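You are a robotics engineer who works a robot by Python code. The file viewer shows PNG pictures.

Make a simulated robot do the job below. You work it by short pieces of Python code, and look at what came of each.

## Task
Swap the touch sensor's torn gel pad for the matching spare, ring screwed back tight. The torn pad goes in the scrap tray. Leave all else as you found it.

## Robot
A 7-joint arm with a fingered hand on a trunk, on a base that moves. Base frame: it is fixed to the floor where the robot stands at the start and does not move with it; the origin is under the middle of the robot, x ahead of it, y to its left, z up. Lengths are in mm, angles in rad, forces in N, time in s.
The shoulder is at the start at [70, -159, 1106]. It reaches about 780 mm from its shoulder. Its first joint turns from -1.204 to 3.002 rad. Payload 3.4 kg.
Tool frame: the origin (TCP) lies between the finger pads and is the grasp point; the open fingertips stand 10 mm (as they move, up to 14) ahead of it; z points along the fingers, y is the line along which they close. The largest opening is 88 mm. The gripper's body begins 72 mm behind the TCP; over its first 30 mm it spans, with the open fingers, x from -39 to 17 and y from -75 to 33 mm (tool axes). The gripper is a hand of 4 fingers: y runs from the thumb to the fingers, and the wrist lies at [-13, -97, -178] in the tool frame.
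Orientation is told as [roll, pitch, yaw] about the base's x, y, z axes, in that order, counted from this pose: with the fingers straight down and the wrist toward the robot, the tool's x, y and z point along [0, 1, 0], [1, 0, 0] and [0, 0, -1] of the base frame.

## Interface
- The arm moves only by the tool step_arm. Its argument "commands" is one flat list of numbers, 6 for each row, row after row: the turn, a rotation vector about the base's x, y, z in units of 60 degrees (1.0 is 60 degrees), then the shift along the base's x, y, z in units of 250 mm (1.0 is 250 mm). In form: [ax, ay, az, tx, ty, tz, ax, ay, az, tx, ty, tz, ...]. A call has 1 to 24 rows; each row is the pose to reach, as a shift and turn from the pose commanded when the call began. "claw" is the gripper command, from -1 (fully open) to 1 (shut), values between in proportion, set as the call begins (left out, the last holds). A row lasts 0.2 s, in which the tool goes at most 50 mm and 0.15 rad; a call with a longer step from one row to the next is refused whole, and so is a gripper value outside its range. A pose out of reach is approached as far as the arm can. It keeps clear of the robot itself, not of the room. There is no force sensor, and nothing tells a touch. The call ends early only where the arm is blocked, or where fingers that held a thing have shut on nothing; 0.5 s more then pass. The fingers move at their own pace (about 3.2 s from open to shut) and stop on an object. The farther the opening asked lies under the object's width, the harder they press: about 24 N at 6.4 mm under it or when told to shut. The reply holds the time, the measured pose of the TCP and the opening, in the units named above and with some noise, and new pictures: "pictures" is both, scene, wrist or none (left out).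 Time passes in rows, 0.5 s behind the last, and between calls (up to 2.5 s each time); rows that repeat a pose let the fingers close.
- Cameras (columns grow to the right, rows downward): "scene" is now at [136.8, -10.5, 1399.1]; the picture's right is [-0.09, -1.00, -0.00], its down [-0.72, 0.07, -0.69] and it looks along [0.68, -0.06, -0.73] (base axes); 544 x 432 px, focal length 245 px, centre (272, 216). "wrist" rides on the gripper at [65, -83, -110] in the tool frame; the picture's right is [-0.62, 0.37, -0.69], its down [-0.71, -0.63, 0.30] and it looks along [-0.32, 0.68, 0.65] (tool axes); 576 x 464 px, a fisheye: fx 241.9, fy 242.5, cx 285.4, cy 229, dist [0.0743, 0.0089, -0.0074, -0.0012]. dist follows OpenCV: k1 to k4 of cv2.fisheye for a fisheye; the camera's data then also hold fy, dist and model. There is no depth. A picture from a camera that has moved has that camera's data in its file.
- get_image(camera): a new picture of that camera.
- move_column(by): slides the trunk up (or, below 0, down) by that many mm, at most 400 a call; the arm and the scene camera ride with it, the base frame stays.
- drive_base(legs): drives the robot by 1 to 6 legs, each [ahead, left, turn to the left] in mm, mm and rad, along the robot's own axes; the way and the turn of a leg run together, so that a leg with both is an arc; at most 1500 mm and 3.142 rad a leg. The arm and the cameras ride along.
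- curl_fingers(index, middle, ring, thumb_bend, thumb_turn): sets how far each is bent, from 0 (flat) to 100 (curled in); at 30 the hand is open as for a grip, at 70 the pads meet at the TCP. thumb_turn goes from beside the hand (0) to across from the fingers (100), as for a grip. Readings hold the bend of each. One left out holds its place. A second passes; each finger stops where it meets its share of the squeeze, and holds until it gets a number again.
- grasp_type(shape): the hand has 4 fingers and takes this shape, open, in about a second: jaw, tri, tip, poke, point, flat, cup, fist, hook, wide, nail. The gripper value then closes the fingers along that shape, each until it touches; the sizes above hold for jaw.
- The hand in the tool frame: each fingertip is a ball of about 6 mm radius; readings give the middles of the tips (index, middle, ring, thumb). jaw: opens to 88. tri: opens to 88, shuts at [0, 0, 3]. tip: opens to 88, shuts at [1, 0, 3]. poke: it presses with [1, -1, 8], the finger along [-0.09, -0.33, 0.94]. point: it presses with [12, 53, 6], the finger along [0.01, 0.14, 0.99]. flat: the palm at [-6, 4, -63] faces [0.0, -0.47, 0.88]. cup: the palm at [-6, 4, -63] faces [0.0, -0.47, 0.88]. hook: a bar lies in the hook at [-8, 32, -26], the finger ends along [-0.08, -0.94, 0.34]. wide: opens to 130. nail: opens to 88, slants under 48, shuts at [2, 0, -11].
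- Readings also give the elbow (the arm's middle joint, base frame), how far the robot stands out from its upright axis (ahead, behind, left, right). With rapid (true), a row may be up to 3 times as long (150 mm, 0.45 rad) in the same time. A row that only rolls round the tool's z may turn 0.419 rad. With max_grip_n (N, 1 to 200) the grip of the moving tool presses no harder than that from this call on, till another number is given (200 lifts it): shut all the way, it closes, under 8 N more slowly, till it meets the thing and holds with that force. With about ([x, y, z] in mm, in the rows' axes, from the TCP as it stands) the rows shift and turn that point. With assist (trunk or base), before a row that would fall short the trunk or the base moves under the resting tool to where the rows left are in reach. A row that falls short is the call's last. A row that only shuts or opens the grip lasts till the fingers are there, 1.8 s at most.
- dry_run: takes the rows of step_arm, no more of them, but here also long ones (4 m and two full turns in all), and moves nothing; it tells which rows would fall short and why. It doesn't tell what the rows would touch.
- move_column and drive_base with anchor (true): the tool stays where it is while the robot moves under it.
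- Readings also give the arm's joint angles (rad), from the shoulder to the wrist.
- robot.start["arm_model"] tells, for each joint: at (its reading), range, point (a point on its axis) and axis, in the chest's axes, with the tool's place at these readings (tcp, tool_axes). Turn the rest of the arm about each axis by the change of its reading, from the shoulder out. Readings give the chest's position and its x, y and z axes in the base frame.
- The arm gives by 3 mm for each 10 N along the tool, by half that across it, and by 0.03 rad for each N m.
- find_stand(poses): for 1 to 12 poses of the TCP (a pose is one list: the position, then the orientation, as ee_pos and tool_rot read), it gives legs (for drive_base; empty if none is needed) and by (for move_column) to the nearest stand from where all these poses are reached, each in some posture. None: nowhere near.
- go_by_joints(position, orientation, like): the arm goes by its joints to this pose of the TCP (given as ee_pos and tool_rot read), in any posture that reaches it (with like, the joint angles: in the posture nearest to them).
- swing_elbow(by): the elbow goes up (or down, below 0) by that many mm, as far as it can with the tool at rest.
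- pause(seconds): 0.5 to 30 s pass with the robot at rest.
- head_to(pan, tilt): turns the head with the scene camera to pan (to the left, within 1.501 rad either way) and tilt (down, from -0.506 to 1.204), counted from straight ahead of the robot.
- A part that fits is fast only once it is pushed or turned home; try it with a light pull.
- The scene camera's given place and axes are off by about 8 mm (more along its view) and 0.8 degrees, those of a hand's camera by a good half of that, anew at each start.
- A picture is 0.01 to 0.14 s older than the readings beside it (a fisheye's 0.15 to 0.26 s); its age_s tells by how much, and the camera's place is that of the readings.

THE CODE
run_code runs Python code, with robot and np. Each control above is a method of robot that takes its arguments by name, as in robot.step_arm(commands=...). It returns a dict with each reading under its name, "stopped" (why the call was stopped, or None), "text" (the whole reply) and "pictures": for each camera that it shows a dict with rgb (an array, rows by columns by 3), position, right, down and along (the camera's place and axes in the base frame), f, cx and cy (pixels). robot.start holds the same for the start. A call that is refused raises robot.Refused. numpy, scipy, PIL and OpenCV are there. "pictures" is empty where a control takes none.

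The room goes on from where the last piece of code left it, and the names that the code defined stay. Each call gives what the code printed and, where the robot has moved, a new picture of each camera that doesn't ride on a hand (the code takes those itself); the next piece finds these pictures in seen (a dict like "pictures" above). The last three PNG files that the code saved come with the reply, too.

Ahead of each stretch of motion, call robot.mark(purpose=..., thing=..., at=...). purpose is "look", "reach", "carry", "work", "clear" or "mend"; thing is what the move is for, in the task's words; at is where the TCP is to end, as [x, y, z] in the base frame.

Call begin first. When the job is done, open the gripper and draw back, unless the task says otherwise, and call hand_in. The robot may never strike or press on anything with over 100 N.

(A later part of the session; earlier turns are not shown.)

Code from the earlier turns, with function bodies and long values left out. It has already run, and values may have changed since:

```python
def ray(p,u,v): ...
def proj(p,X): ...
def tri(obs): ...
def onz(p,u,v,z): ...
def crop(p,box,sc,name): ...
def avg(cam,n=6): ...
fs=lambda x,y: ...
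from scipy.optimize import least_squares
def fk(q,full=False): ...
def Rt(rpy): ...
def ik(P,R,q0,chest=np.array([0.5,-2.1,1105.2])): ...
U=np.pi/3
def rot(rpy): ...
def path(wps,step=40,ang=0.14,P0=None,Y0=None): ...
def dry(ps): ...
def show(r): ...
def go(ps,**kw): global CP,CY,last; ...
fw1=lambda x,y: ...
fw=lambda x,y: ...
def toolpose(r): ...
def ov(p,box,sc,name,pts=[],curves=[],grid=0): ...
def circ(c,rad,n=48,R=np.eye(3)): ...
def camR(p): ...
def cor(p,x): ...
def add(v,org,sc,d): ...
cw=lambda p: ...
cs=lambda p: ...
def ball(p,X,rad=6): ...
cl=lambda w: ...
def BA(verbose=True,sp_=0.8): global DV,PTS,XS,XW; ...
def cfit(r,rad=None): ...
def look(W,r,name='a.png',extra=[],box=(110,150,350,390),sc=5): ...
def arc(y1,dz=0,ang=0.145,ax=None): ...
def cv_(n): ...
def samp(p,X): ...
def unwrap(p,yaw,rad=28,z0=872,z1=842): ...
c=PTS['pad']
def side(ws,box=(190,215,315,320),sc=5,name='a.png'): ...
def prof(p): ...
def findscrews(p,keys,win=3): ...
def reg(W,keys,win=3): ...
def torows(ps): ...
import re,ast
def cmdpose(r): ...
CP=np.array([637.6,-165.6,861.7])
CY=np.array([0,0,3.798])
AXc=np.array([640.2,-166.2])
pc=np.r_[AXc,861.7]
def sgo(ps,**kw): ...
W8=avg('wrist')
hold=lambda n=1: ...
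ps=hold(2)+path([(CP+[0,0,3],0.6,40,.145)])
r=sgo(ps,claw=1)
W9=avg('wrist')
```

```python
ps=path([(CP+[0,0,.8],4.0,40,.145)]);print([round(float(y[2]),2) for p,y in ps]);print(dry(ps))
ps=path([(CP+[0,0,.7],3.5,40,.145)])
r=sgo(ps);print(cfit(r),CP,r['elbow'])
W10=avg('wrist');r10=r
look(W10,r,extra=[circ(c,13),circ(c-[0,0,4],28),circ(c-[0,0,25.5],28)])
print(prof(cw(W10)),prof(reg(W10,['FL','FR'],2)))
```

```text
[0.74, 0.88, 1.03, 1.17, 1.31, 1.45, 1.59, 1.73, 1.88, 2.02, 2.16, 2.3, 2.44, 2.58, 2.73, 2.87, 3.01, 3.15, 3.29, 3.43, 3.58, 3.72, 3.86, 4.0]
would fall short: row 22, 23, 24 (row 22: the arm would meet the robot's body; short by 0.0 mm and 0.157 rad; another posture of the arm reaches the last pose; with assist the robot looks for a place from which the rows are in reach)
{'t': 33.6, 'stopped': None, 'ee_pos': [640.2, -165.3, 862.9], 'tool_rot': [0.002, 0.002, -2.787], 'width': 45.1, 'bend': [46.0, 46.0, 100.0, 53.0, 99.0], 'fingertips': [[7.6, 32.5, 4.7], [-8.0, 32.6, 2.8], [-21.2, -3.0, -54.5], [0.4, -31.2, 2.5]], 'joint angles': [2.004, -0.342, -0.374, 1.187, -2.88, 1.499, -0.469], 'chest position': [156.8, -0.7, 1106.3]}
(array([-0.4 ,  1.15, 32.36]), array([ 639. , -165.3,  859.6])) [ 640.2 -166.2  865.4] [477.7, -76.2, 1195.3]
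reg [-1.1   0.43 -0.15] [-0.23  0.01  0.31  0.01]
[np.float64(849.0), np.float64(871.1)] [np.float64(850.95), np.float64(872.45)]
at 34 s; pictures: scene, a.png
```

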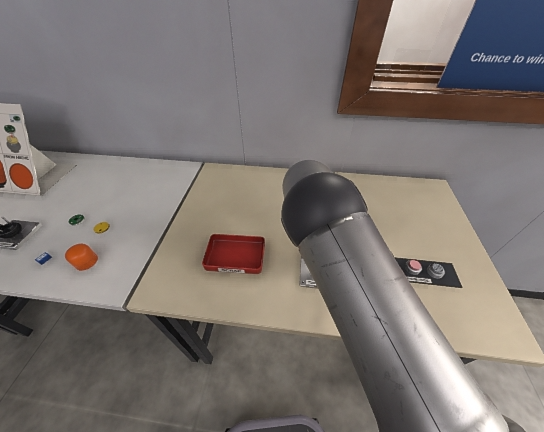

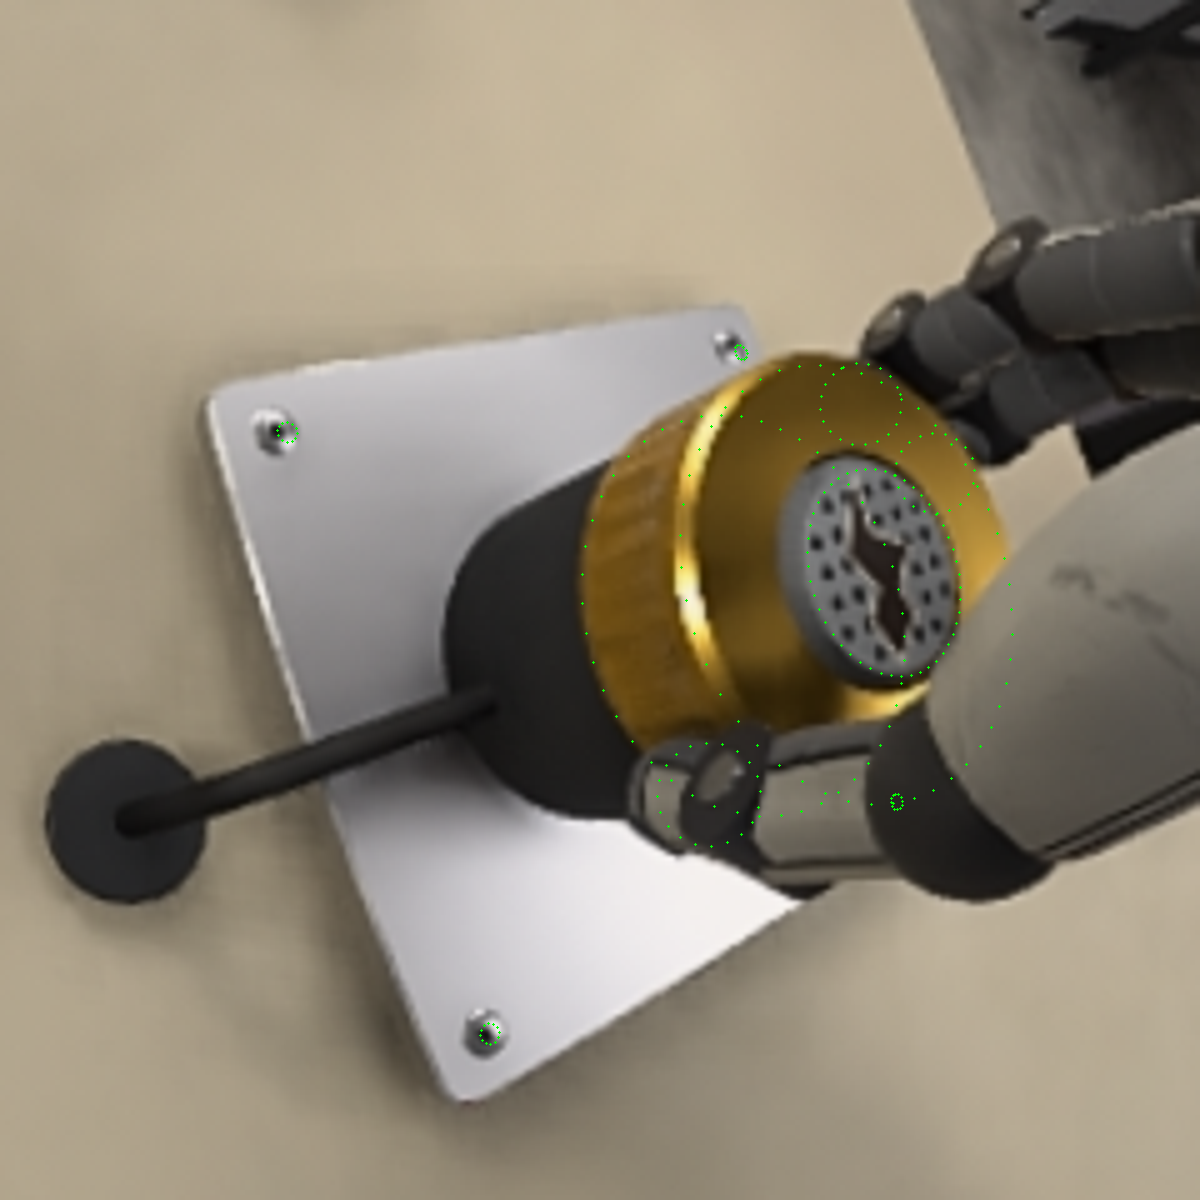

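```python
robot.mark(purpose='reach',thing='ring of the touch sensor',at=[640,-166,863])
pc=np.r_[AXc,863.2]
ps=[(pc,CY.copy())]*2+path([(pc,-2.4)],ang=.3,P0=pc)
print([round(float(y[2]),2) for p,y in ps])
r=sgo(ps,claw=cl(78));print(r['elbow'])
print(dry(path([(CP+[0,0,3],3.5,40,.25)])))
```

```text
[3.5, 3.5, 3.21, 2.91, 2.62, 2.32, 2.02, 1.73, 1.44, 1.14, 0.84, 0.55, 0.25, -0.04, -0.34, -0.63, -0.93, -1.22, -1.52, -1.81, -2.11, -2.4]
Traceback (most recent call last):
  File "code28", line 6, in <module>
    r=sgo(ps,claw=cl(78));print(r['elbow'])
  File "code25", line 7, in sgo
    if not t.startswith('every'): raise RuntimeError(t)
                                  ^^^^^^^^^^^^^^^^^^^^^
RuntimeError: would fall short: row 15 (row 15: the arm would meet the robot's body; short by 0.0 mm and 0.087 rad; another posture of the arm reaches the last pose; with assist the robot looks for a place from which the rows are in reach)
at 34 s; pictures: scene
```

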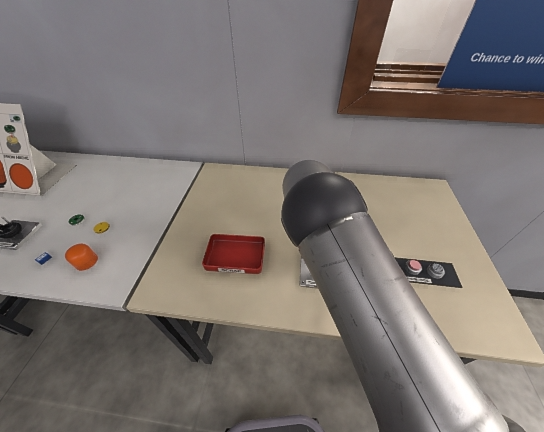

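```python
for an in(.27,.29,.32,.35,.38,.41):
    ps=[(pc,CY.copy())]*2+path([(pc,-2.4)],ang=an,P0=pc)
    print(an,len(ps),dry(ps)[:150])
q=np.array(r10['joint angles']);print(fk(q,True)[2]+np.array(r10['chest position']))
```

```text
0.27 24 would fall short: row 16 (row 16: the arm would meet the robot's body; short by 0.0 mm and 0.07 rad; another posture of the arm reaches the last pose;
0.29 23 every row is in reach
0.32 21 would fall short: row 15 (row 15: the arm would meet the robot's body; short by 1.0 mm and 0.314 rad; another posture of the arm reaches the last pose
0.35 19 would fall short: row 13 (row 13: the arm would meet the robot's body; short by 0.0 mm and 0.105 rad; another posture of the arm reaches the last pose
0.38 18 would fall short: row 13 (row 13: the arm would meet the robot's body; short by 1.0 mm and 0.349 rad; another posture of the arm reaches the last pose
0.41 17 would fall short: row 12 (row 12: the arm would meet the robot's body; short by 0.0 mm and 0.244 rad; another posture of the arm reaches the last pose
[[ 226.8         -90.9        1106.7       ]
 [ 226.78905451 -157.59999035 1106.80567713]
 [ 298.53985742 -129.38120199 1139.97934539]
 [ 480.27574561  -73.37929121 1194.57863963]
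 [ 571.04470698  -79.03952644 1158.68396886]
 [ 727.23578279 -117.73699121 1041.96638639]
 [ 696.45985923 -129.44476466  997.93684437]]
at 34 s; pictures: scene
```

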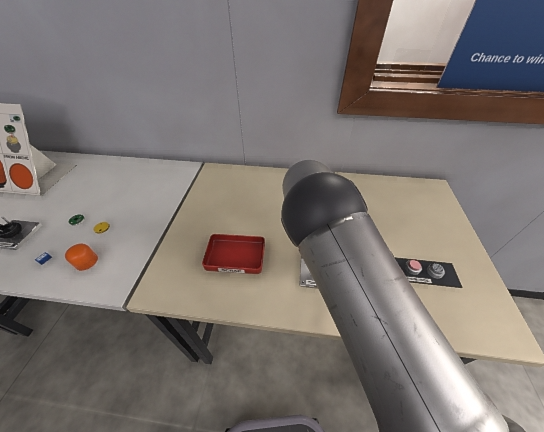

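```python
robot.mark(purpose='reach',thing='ring of the touch sensor',at=[640,-166,863])
ps=[(pc,CY.copy())]*2+path([(pc,-2.4)],ang=.29,P0=pc)
r=sgo(ps,claw=cl(78));print(r['elbow'])
W11=avg('wrist');r11=r
look(W11,r,extra=[circ(c,13),circ(c-[0,0,4],28),circ(c-[0,0,25.5],28)])
print(prof(cw(W11)),prof(reg(W11,['FL','FR'],2)))
print(dry(hold(2)+path([(CP+[0,0,3],0.75,40,.145)])))
```

```text
t: 37.2
ee_pos: [640.9, -165.6, 863.8]
tool_rot: [0.008, 0.004, -0.227]
width: 77.8
shape: tri
bend: [34.0, 35.0, 95.0, 36.0, 98.0]
fingertips: [[6.9, 45.5, 4.5], [-7.3, 44.8, 3.8], [-20.9, -5.6, -46.9], [-0.2, -46.2, 1.9]]
joint angles: [2.454, -0.293, -0.143, 2.142, -0.293, 0.304, 0.714]
elbow: [417.7, -78.8, 1298.2]
out of reach, approached as far as the arm can: row 16 (row 16: the arm would meet the robot's body; short by 0.0 mm and 0.209 rad)
joints allow a turn about the tool's z of: [0.0, -0.698]
trunk travel left (down, up): [-730.0, 110.0]
robot x, y, heading: [155.1, -1.4, 0.0]
stands out: [546.0, 240.0, 224.0, 225.0]
chest position: [155.6, -1.4, 1107.6]
chest axes: [[1.0, -0.0011, -0.0006], [0.0011, 1.0, 0.0009], [0.0006, -0.0009, 1.0]]
head pan, tilt: [-0.093, 0.813]
Traceback (most recent call last):
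  File "code30", line 4, in <module>
    r=sgo(ps,claw=cl(78));print(r['elbow'])
  File "code25", line 8, in sgo
    return go(ps,**kw)
  File "code8", line 30, in go
    raise RuntimeError('stopped')
RuntimeError: stopped
at 37 s; pictures: scene
```

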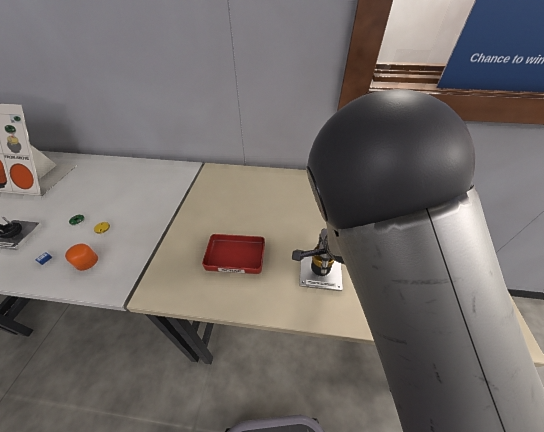

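```python
print(cmdpose(last),CP,CY)
for an in(.145,.16):
    ps=path([(CP,CY+[0,0,an*23.9],40,an)]);print(dry(ps))
print(dry(path([(CP,CY+[0,0,-2.2],40,.28)])))
print(dry(path([(CP,CY+[0,0,-2.2],40,.14)])))
```

```text
(array([ 640.297, -165.626,  863.14 ,    0.012,   -0.002,   -0.23 ]), np.float64(0.46)) [ 640.9 -165.6  863.8] [ 0.008  0.004 -0.227]
every row is in reach
every row is in reach
every row is in reach
every row is in reach
at 37 s; pictures: scene
```

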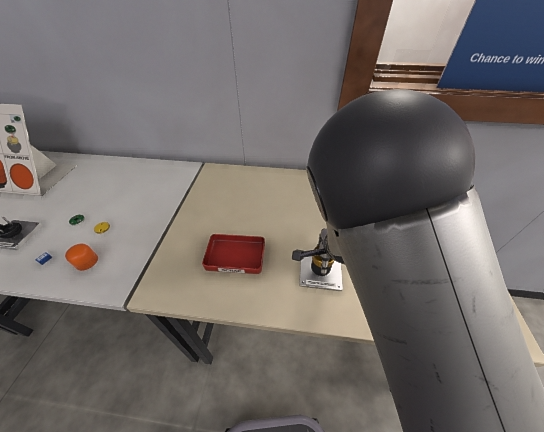

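```python
def torows(ps):
    rows=[]
    for p,y in ps:
        dy=y[2]-CY[2]
        if np.allclose(y[:2],CY[:2],atol=1e-9): rv=np.array([0,0,dy])
        else:
            assert abs(dy)<5.0
            rv=(rot(y)*rot(CY).inv()).as_rotvec()
            if abs(dy)>2 and rv[2]*dy<0: rv=rv-2*np.pi*rv/np.linalg.norm(rv)
        rows+=[*(rv/U),*((p-CP)/250)]
    return [float(x) for x in rows]
CP=np.array([640.3,-165.7,863.2]);CY=np.array([0.008,0.003,-0.228])
robot.mark(purpose='work',thing='ring of the touch sensor',at=[640,-166,867])
y0=np.array([0,0,-0.21])
ps=[(pc,y0),(pc,y0)]+path([(pc+[0,0,3.6],2.95,40,.145)],P0=pc,Y0=y0)
r=sgo(ps,claw=1);print(cfit(r),CP,r['elbow'])
W11=avg('wrist');r11=r
look(W11,r,extra=[circ(c,13),circ(c-[0,0,4],28),circ(c-[0,0,25.5],28)])
print(prof(cw(W11)),prof(reg(W11,['NR','FR'],2.5)))
```

```text
{'t': 42.5, 'stopped': None, 'ee_pos': [641.4, -165.2, 864.0], 'tool_rot': [-0.009, -0.005, 2.943], 'width': 44.6, 'bend': [46.0, 47.0, 100.0, 55.0, 99.0], 'fingertips': [[7.2, 31.9, 4.4], [-8.5, 31.2, 3.3], [-21.9, -3.9, -54.7], [0.2, -32.3, 3.3]], 'joint angles': [1.716, 0.534, 1.051, 1.11, -0.84, -1.749, -2.491], 'chest position': [157.5, -0.8, 1107.8]}
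(array([ 0.75,  0.12, 32.43]), array([ 641.1, -165.9,  860.3])) [ 640.2 -166.2  866.8] [475.3, -280.8, 1129.9]
reg [-1.31  1.64 -1.15] [ 0.59  1.09 -0.4  -0.78]
[np.float64(849.15), np.float64(871.45)] [np.float64(851.65), np.float64(872.85)]
at 42 s; pictures: scene, a.png
```

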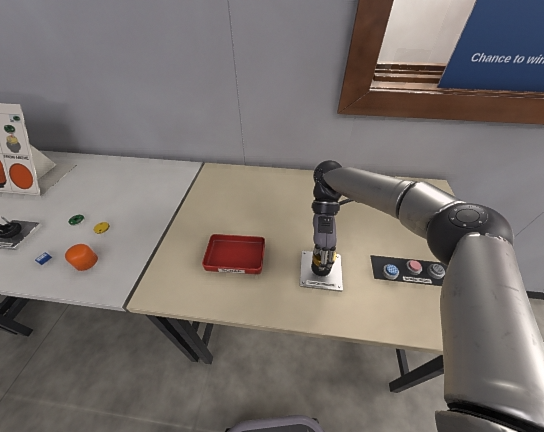

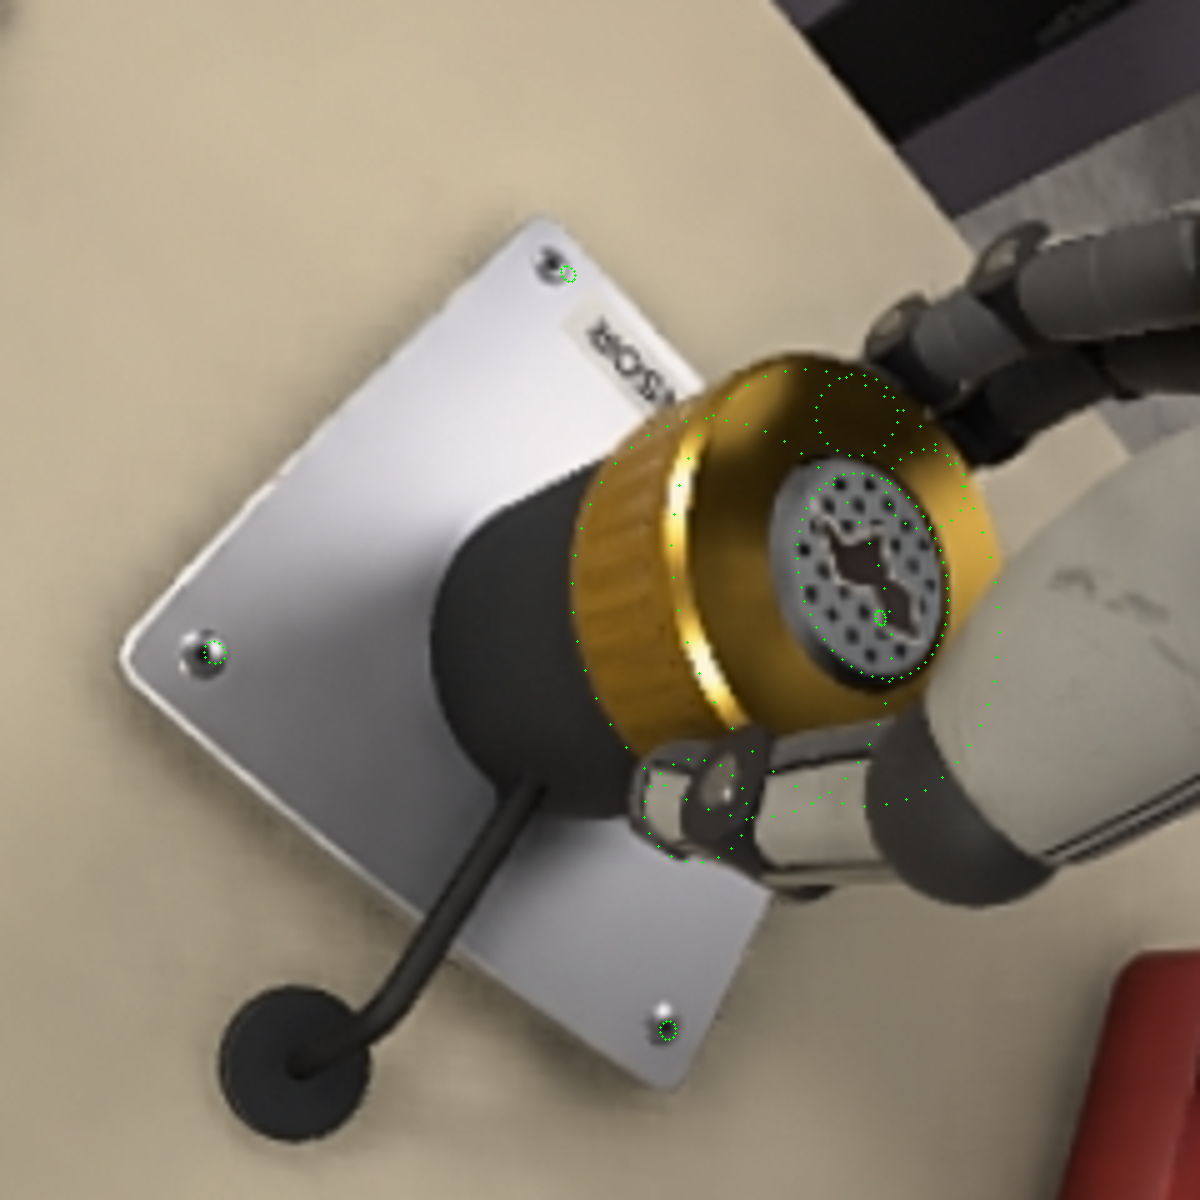

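```python
ps=path([(CP+[0,0,.2],3.6,40,.145)])
r=sgo(ps);print(cfit(r),CP,r['elbow'])
W12=avg('wrist');r12=r
look(W12,r,extra=[circ(c,13),circ(c-[0,0,4],28),circ(c-[0,0,25.5],28)])
print(prof(cw(W12)),prof(reg(W12,['FL','FR'],2.5)))
pc=np.r_[AXc,864.]
print(dry([(pc,CY.copy())]*2+path([(pc,-2.4)],ang=.3,P0=pc)))
```

```text
{'t': 44.0, 'stopped': None, 'ee_pos': [639.9, -163.1, 864.7], 'tool_rot': [-0.012, -0.005, -2.683], 'width': 44.6, 'bend': [46.0, 47.0, 100.0, 55.0, 99.0], 'fingertips': [[7.2, 31.9, 4.4], [-8.5, 31.2, 3.3], [-21.9, -3.9, -54.7], [0.4, -32.4, 2.7]], 'joint angles': [1.751, 0.443, 1.014, 1.206, -1.098, -1.834, -2.962], 'chest position': [156.8, -0.7, 1107.4]}
(array([ 0.75,  0.07, 32.47]), array([ 640.1, -163.8,  861.2])) [ 640.2 -166.2  867. ] [486.1, -258.8, 1140.7]
reg [ 0.18 -0.18 -0.8 ] [-0.27 -0.02  0.25  0.06]
[np.float64(853.45), np.float64(873.3)] [np.float64(852.25), np.float64(873.2)]
every row is in reach
at 44 s; pictures: scene, a.png
```

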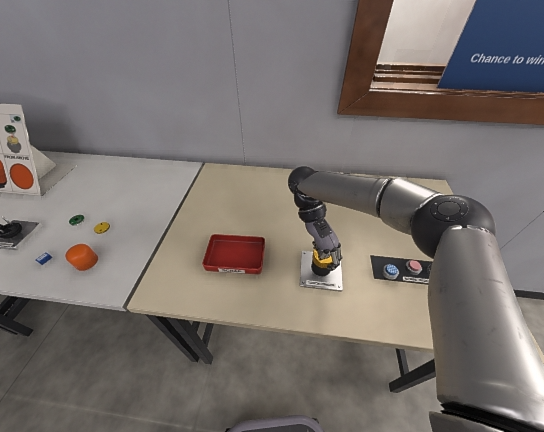

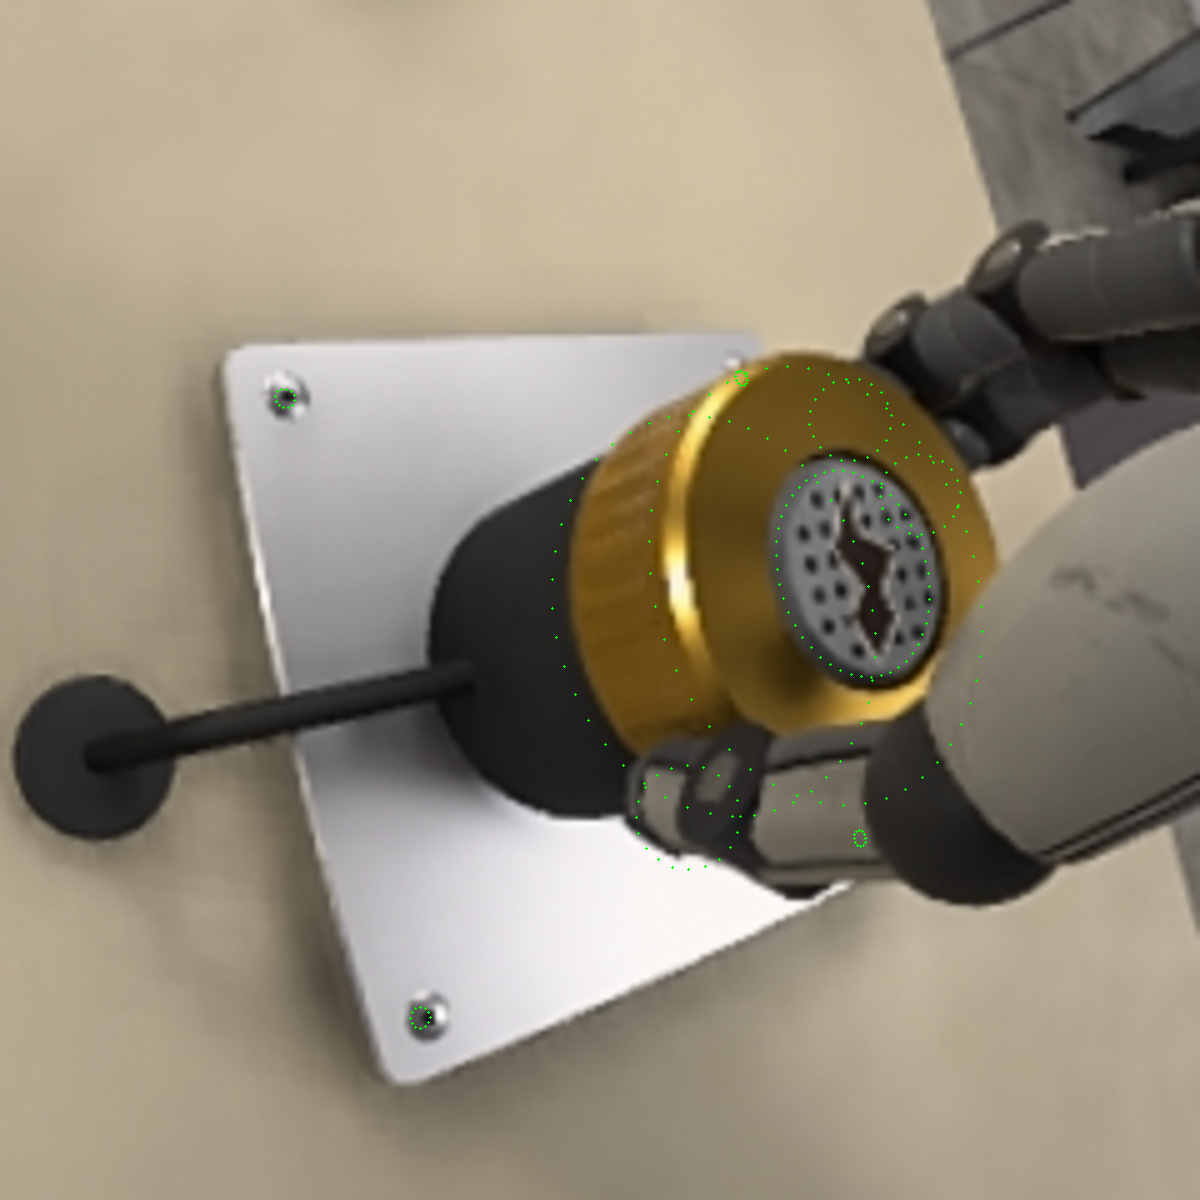

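```python
side([W10,W11,W12],box=(190,215,320,320),sc=4)
side([W10,W11,W12],box=(255,232,315,298),sc=9,name='b.png')
print(cmdpose(last))
print(prof(reg(W11,['FL','FR'],2.5)))
```

```text
(array([ 640.255, -166.734,  866.977,   -0.011,   -0.006,    3.593]), np.float64(0.46))
reg [-0.78  1.07 -0.26] [-0.58  0.63  0.63 -0.48]
[np.float64(851.05), np.float64(872.75)]
at 44 s; pictures: scene, a.png, b.png
```

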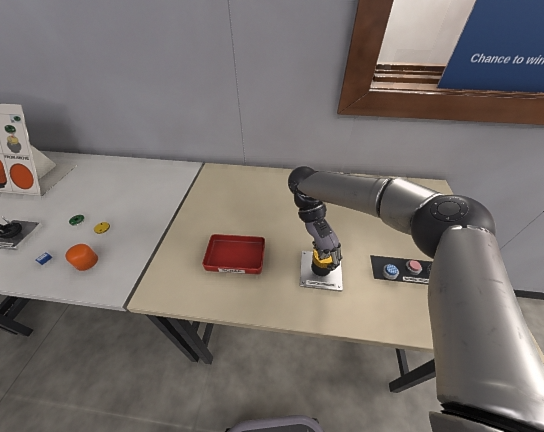

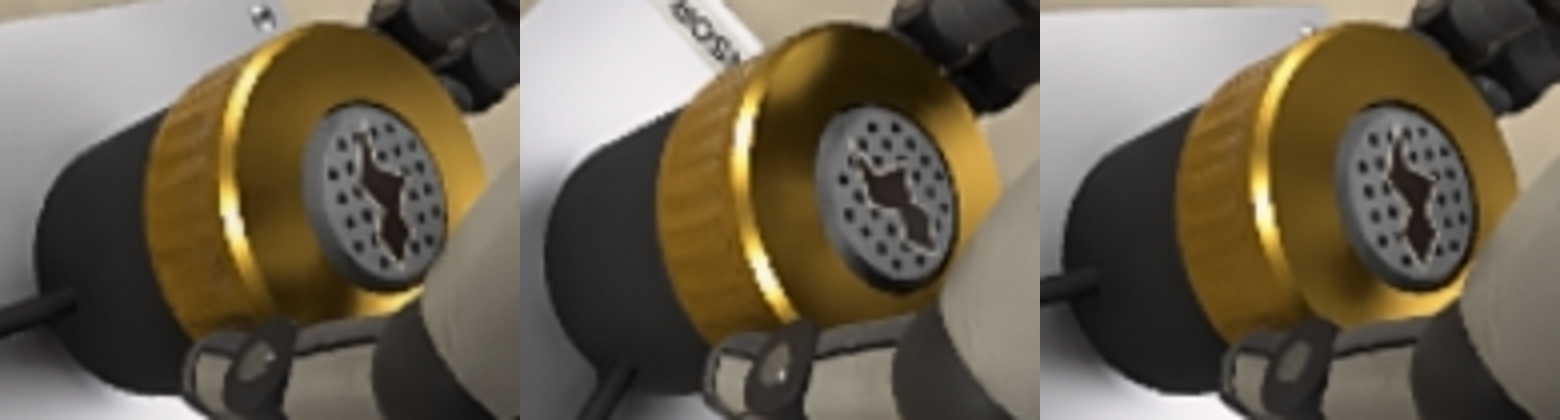

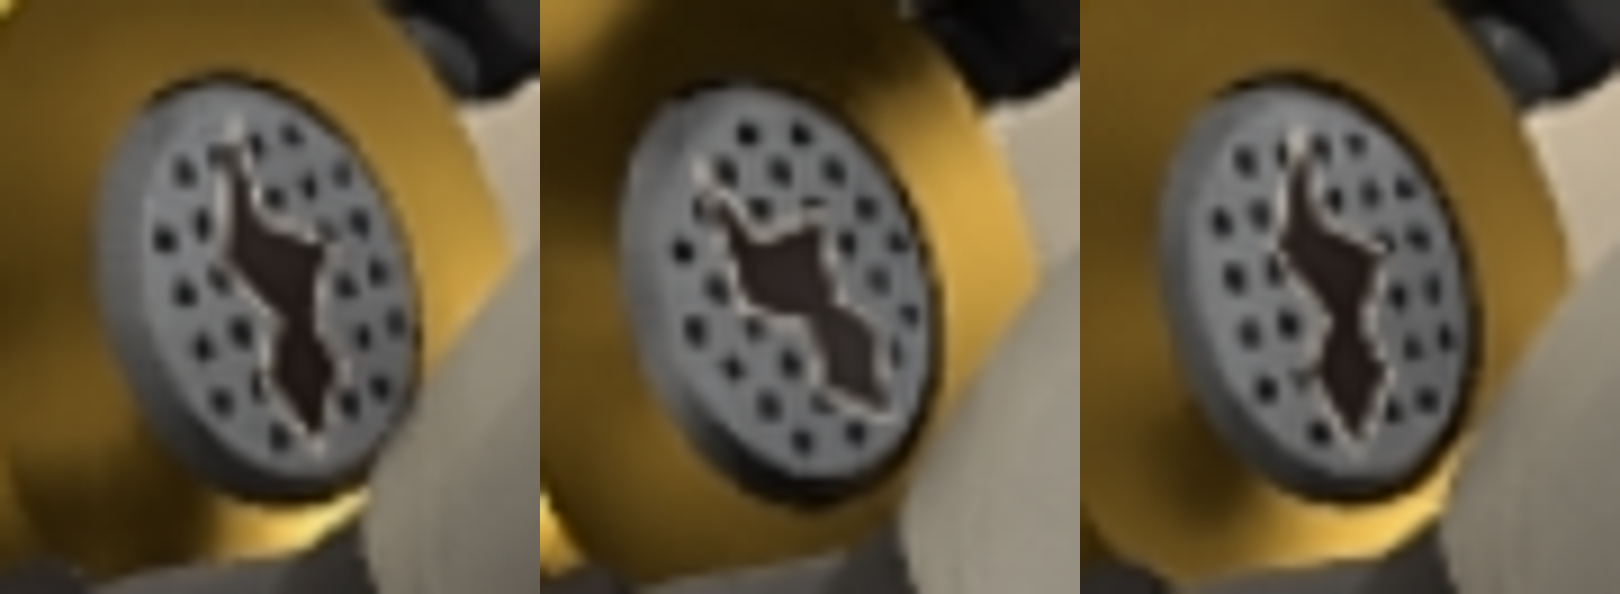

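```python
CY=np.array([-0.008,-0.004,3.6])
robot.mark(purpose='work',thing='ring of the touch sensor',at=[640,-166,869])
r=sgo([(CP+[0,0,1.2],np.array([-.004,-.002,3.6])),(CP+[0,0,2.5],np.array([0,0,3.6]))]);print(cfit(r),CP)
W13=avg('wrist');r13=r
print(prof(cw(W13)),prof(reg(W13,['FL','FR'],2.5)))
side([W12,W13],sc=7)
```

```text
{'t': 44.6, 'stopped': None, 'ee_pos': [639.8, -163.0, 865.1], 'tool_rot': [-0.005, 0.001, -2.683], 'width': 44.6, 'bend': [46.0, 47.0, 100.0, 55.0, 99.0], 'fingertips': [[8.1, 31.9, 3.8], [-8.5, 31.2, 3.3], [-21.9, -3.9, -54.7], [0.4, -32.4, 2.7]], 'joint angles': [1.759, 0.449, 1.014, 1.223, -1.101, -1.827, -2.948], 'chest position': [157.8, 0.2, 1109.3]}
(array([ 1.13,  0.12, 32.53]), array([ 640.2, -164. ,  861.8])) [ 640.2 -166.2  869.5]
reg [-0.76  0.89 -0.3 ] [ 0.55 -0.22 -0.54  0.2 ]
[np.float64(851.0), np.float64(873.0)] [np.float64(852.4), np.float64(873.25)]
at 45 s; pictures: scene, a.png
```

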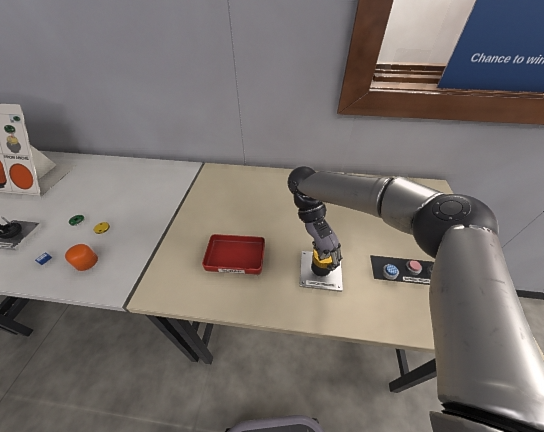

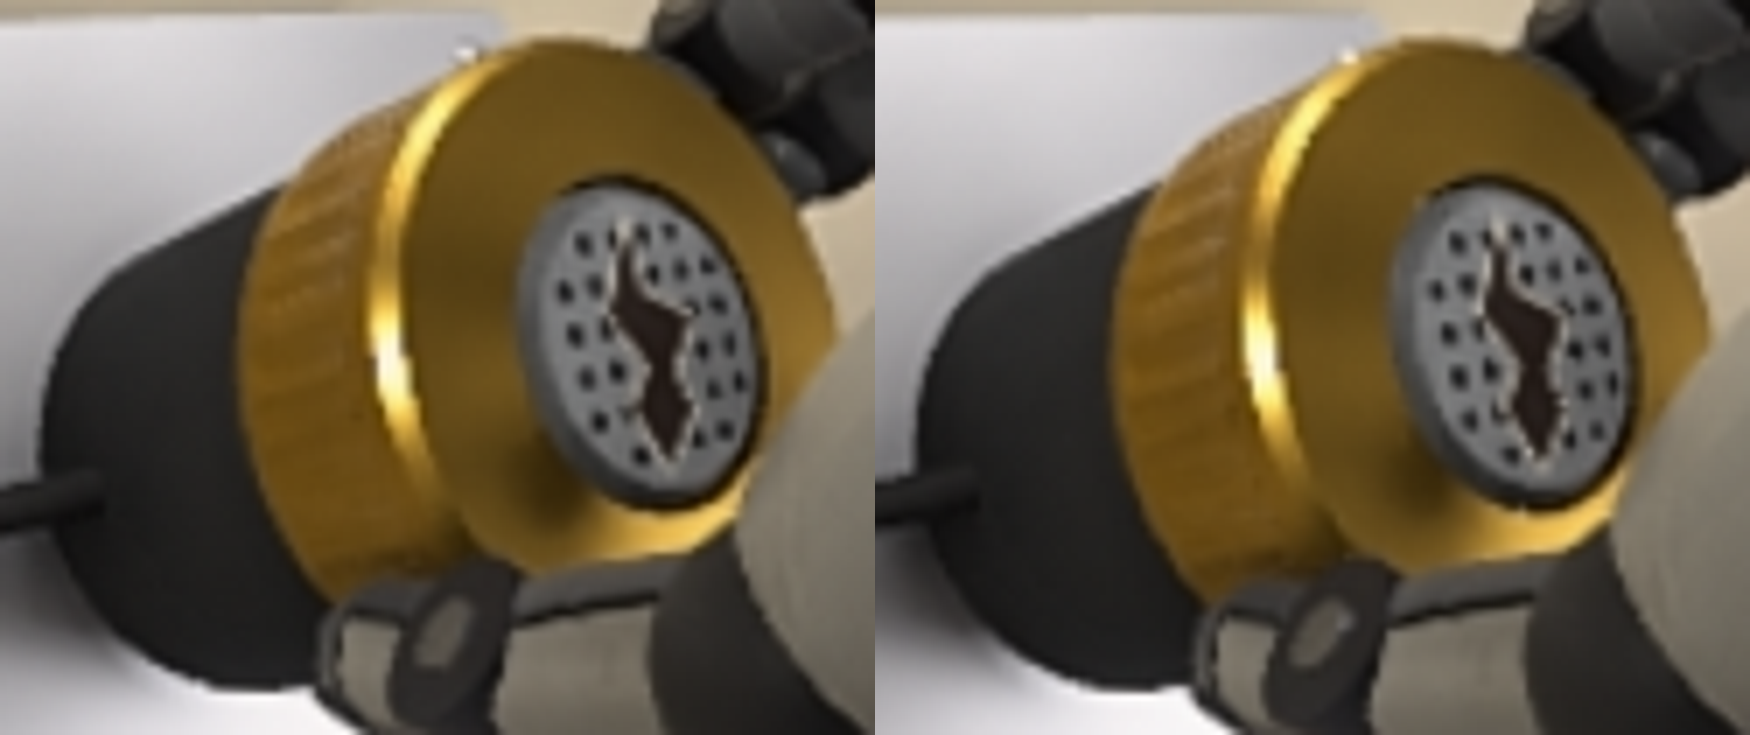

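```python
r=sgo([(CP+[-.3,2.2,-.5],CY.copy())]);print(cfit(r),CP)
W14=avg('wrist');r14=r
print(prof(cw(W14)),prof(reg(W14,['FL','FR'],2.5)))
side([W13,W14],sc=7)
```

```text
{'t': 45.1, 'stopped': None, 'ee_pos': [639.7, -162.7, 865.0], 'tool_rot': [0.0, 0.001, -2.685], 'width': 44.1, 'bend': [46.0, 47.0, 100.0, 55.0, 99.0], 'fingertips': [[8.1, 31.9, 3.8], [-7.1, 30.5, 2.6], [-21.9, -3.9, -54.7], [0.4, -32.4, 2.7]], 'joint angles': [1.759, 0.445, 1.012, 1.223, -1.1, -1.826, -2.943], 'chest position': [157.9, -0.3, 1109.4]}
(array([ 3.39, -0.15, 32.39]), array([ 641.3, -165.7,  862. ])) [ 639.9 -164.   869. ]
reg [-0.47  0.54  0.28] [ 0.28 -0.06 -0.25  0.05]
[np.float64(850.65), np.float64(872.75)] [np.float64(852.0), np.float64(873.2)]
at 45 s; pictures: scene, a.png
```

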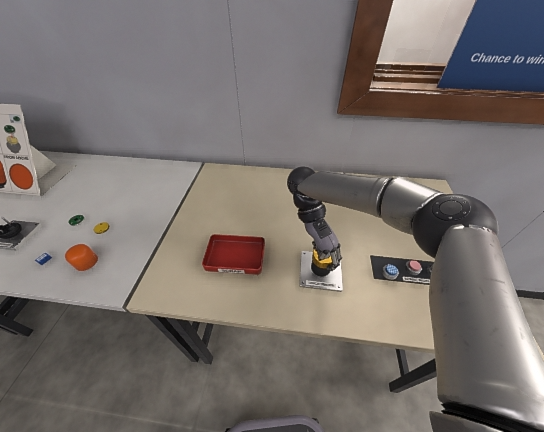

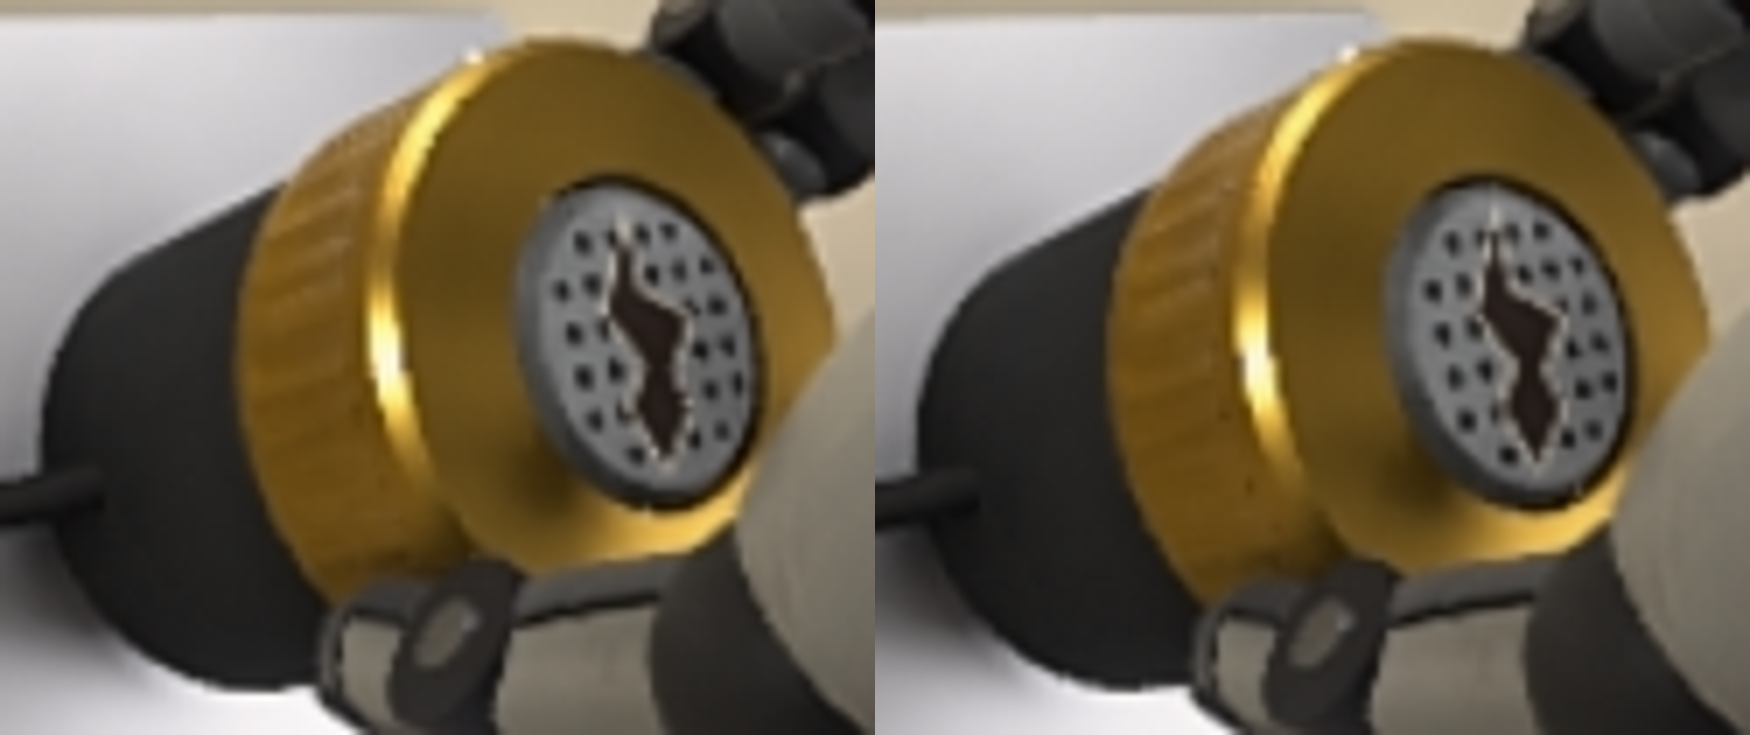

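```python
robot.mark(purpose='reach',thing='ring of the touch sensor',at=[640,-166,864])
AXc=np.array([640.3,-165.9]);pc=np.r_[AXc,864.3]
ps=[(np.r_[CP[:2],864.6],CY.copy()),(pc,CY.copy())]+path([(pc,-2.3)],ang=.3,P0=pc)
r=sgo(ps,claw=cl(78));print(r['elbow'],cmdpose(r))
W15=avg('wrist');r15=r
look(W15,r,extra=[circ(c,13),circ(c-[0,0,1],28),circ(c-[0,0,22.5],28)])
print(prof(cw(W15)),prof(reg(W15,['FL','FR'],2.5)))
print(dry(hold(2)+path([(CP+[0,0,3.6],0.75,40,.145)])))
```

```text
{'t': 50.5, 'stopped': None, 'ee_pos': [641.6, -166.7, 864.5], 'tool_rot': [0.002, 0.007, -2.306], 'width': 78.5, 'bend': [35.0, 35.0, 95.0, 35.0, 98.0], 'fingertips': [[7.9, 42.2, 4.8], [-6.6, 45.1, 3.0], [-20.6, -6.2, -46.4], [-0.4, -46.7, 2.2]], 'joint angles': [1.976, 0.293, 0.658, 1.365, -1.012, -1.602, 3.007], 'chest position': [155.2, -1.4, 1108.7]}
[482.3, -225.2, 1194.4] (array([ 640.027, -165.967,  864.388,    0.007,    0.006,   -2.313]), np.float64(0.51))
reg [-0.03  1.09  0.13] [ 0.5   0.13 -0.57 -0.12]
[np.float64(852.75), np.float64(873.3)] [np.float64(852.55), np.float64(873.3)]
every row is in reach
at 51 s; pictures: scene, a.png
```

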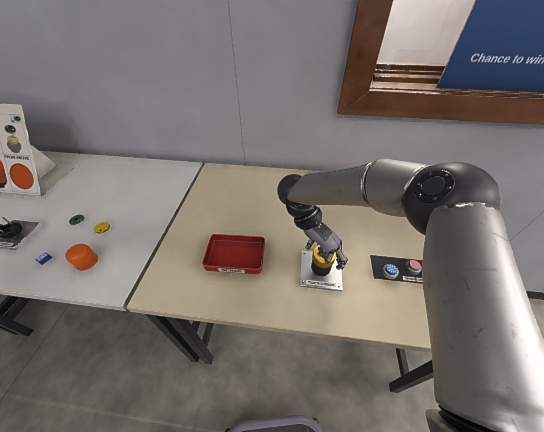

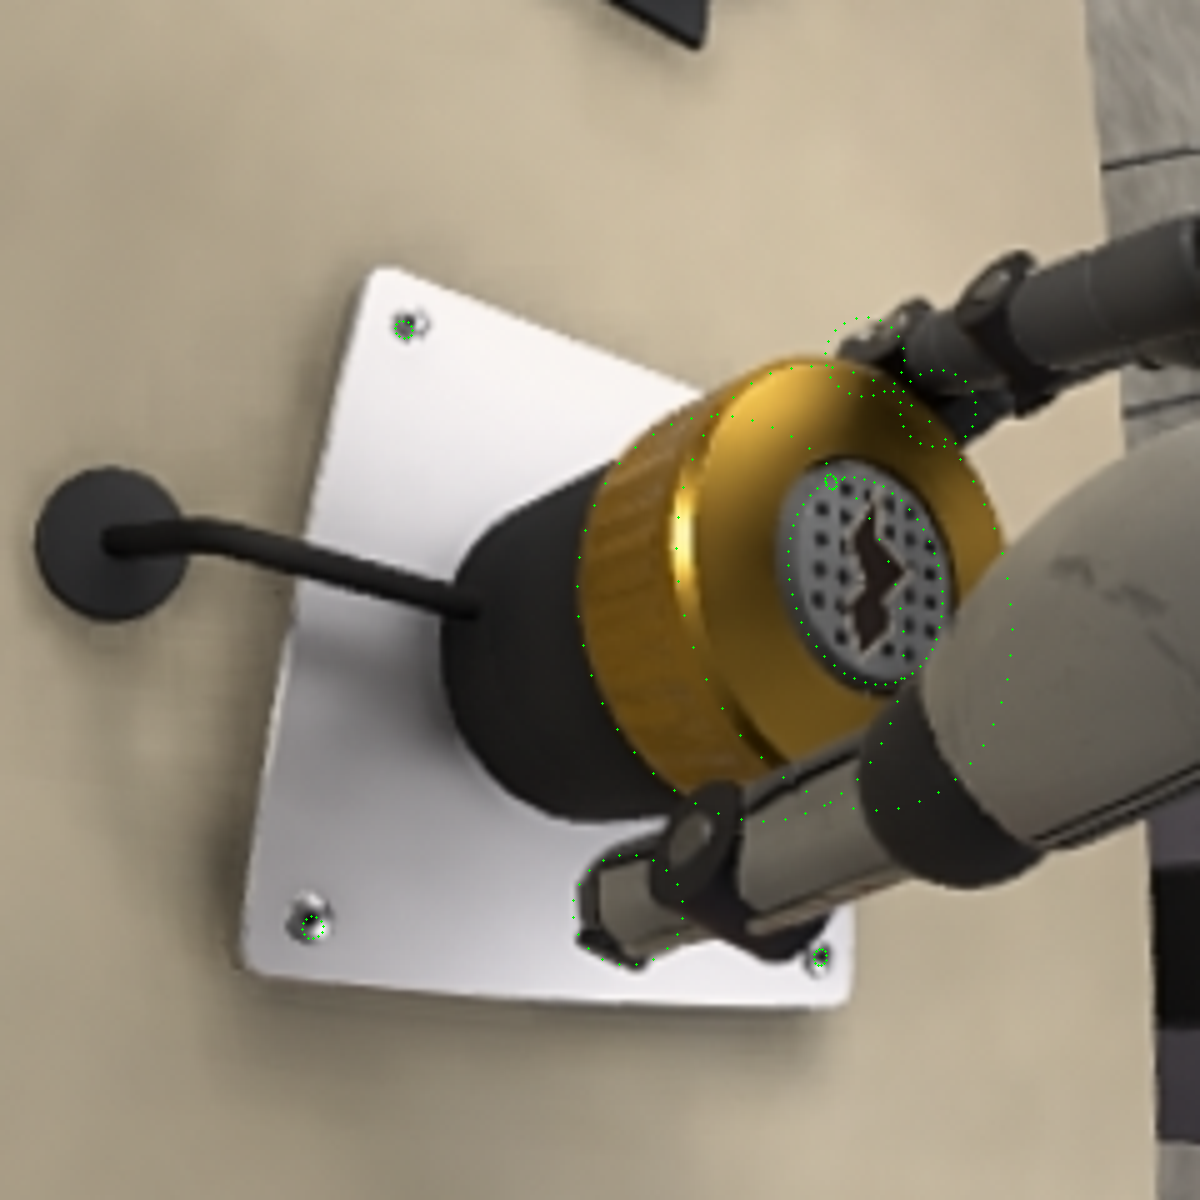

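```python
robot.mark(purpose='work',thing='ring of the touch sensor',at=[640,-166,868])
CY=np.array([0.002,0.004,-2.303]);y0=np.array([0,0,-2.303])
ps=[(pc,y0),(pc,y0)]+path([(pc+[0,0,3.8],0.75,40,.145)],P0=pc,Y0=y0)
r=sgo(ps,claw=1);print(cfit(r),CP,r['elbow'])
W16=avg('wrist');r16=r
look(W16,r,extra=[circ(c,13),circ(c-[0,0,1],28),circ(c-[0,0,22.5],28)])
print(prof(cw(W16)),prof(reg(W16,['NR','NL'],2.5)))
```

```text
{'t': 55.8, 'stopped': None, 'ee_pos': [636.6, -167.2, 864.8], 'tool_rot': [0.007, 0.007, 0.757], 'width': 51.7, 'bend': [42.0, 45.0, 100.0, 54.0, 100.0], 'fingertips': [[6.6, 34.0, 5.4], [-7.3, 34.3, 3.5], [-20.3, -2.9, -55.0], [-0.1, -29.7, 2.4]], 'joint angles': [2.436, 0.548, 0.077, 1.957, -2.45, 0.18, 1.337], 'chest position': [155.7, -1.8, 1107.0]}
(array([-1.03,  2.6 , 32.31]), array([ 639.2, -166.2,  861. ])) [ 640.3 -165.9  868.1] [401.0, -304.7, 1271.1]
reg [ 0.05  1.36 -0.64] [-0.63 -0.17  0.68  0.18]
[np.float64(852.85), np.float64(873.35)] [np.float64(852.45), np.float64(873.25)]
at 56 s; pictures: scene, a.png
```

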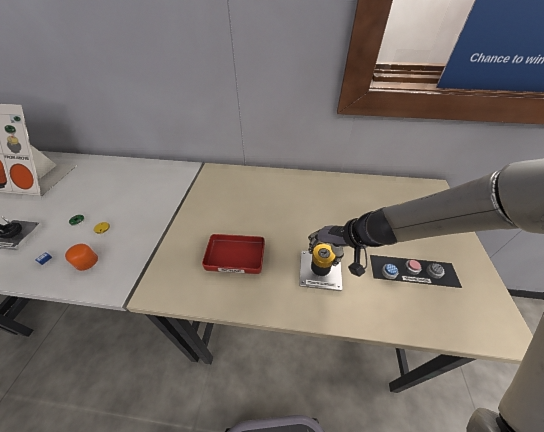

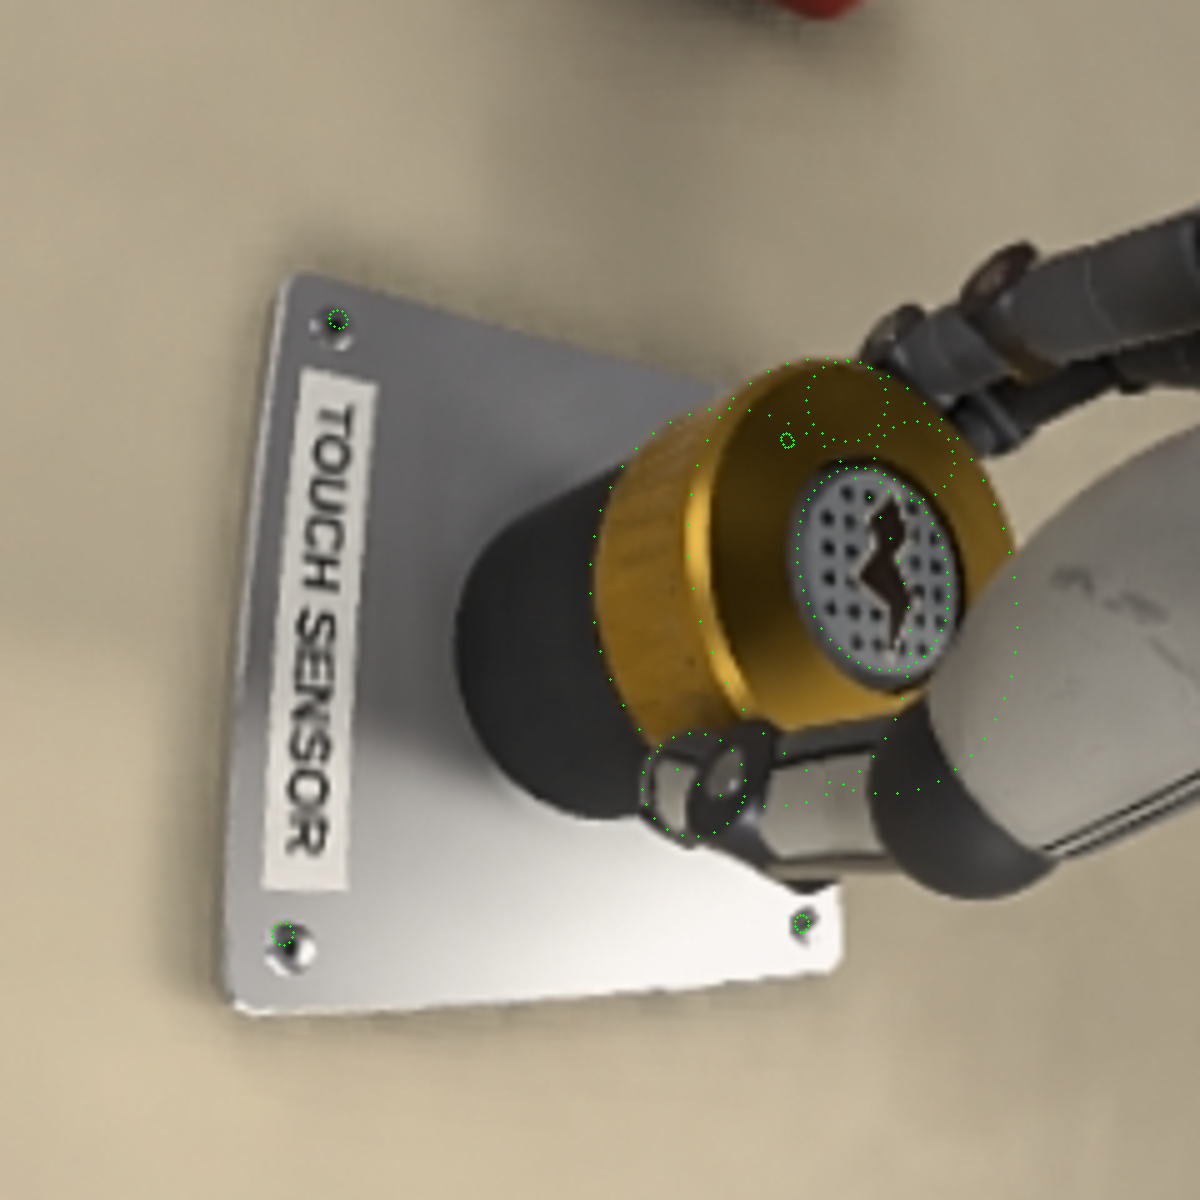

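```python
def screw(y1,z1,off,ang=.145,ramp=3,y0=None,z0=None,P0=None):
    y0=CY[2] if y0 is None else y0;P0=CP if P0 is None else P0;z0=P0[2]
    n=int(np.ceil(abs(y1-y0)/ang));out=[]
    o0=(Rt([0,0,y0]).T@np.r_[AXc-P0[:2],0])[:2]
    for i in range(1,n+1):
        t=i/n;y=y0+(y1-y0)*t;o=o0+(np.array(off)-o0)*min(1,i/ramp)
        out.append((np.r_[AXc-(Rt([0,0,y])@np.r_[o,0])[:2],z0+(z1-z0)*t],np.array([0,0,y])))
    return out
r=sgo(screw(3.3,868.8,[-1.2,2]));print(cfit(r),CP,r['elbow'])
W17=avg('wrist');r17=r
look(W17,r,extra=[circ(c,13),circ(c-[0,0,1],28),circ(c-[0,0,22.5],28)])
print(prof(cw(W17)),prof(reg(W17,['FR','FL'],2.5)))
```

```text
{'t': 59.9, 'stopped': None, 'ee_pos': [644.0, -167.7, 866.4], 'tool_rot': [0.001, -0.004, -2.98], 'width': 50.6, 'bend': [42.0, 44.0, 100.0, 55.0, 100.0], 'fingertips': [[6.7, 34.9, 4.3], [-7.3, 34.3, 3.5], [-20.3, -2.9, -55.0], [1.2, -28.5, 3.0]], 'joint angles': [1.986, -0.265, -0.346, 1.121, -2.85, 1.569, -0.311], 'chest position': [157.3, -2.0, 1107.8]}
(array([ 1.03,  3.45, 31.95]), array([ 640.7, -169.3,  862.8])) [ 642.46425437 -166.76948434  868.8       ] [484.2, -98.0, 1193.4]
reg [-0.37  0.29 -0.93] [ 0.4  -0.02 -0.4   0.07]
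[np.float64(853.2), np.float64(873.3)] [np.float64(853.0), np.float64(873.25)]
at 60 s; pictures: scene, a.png
```

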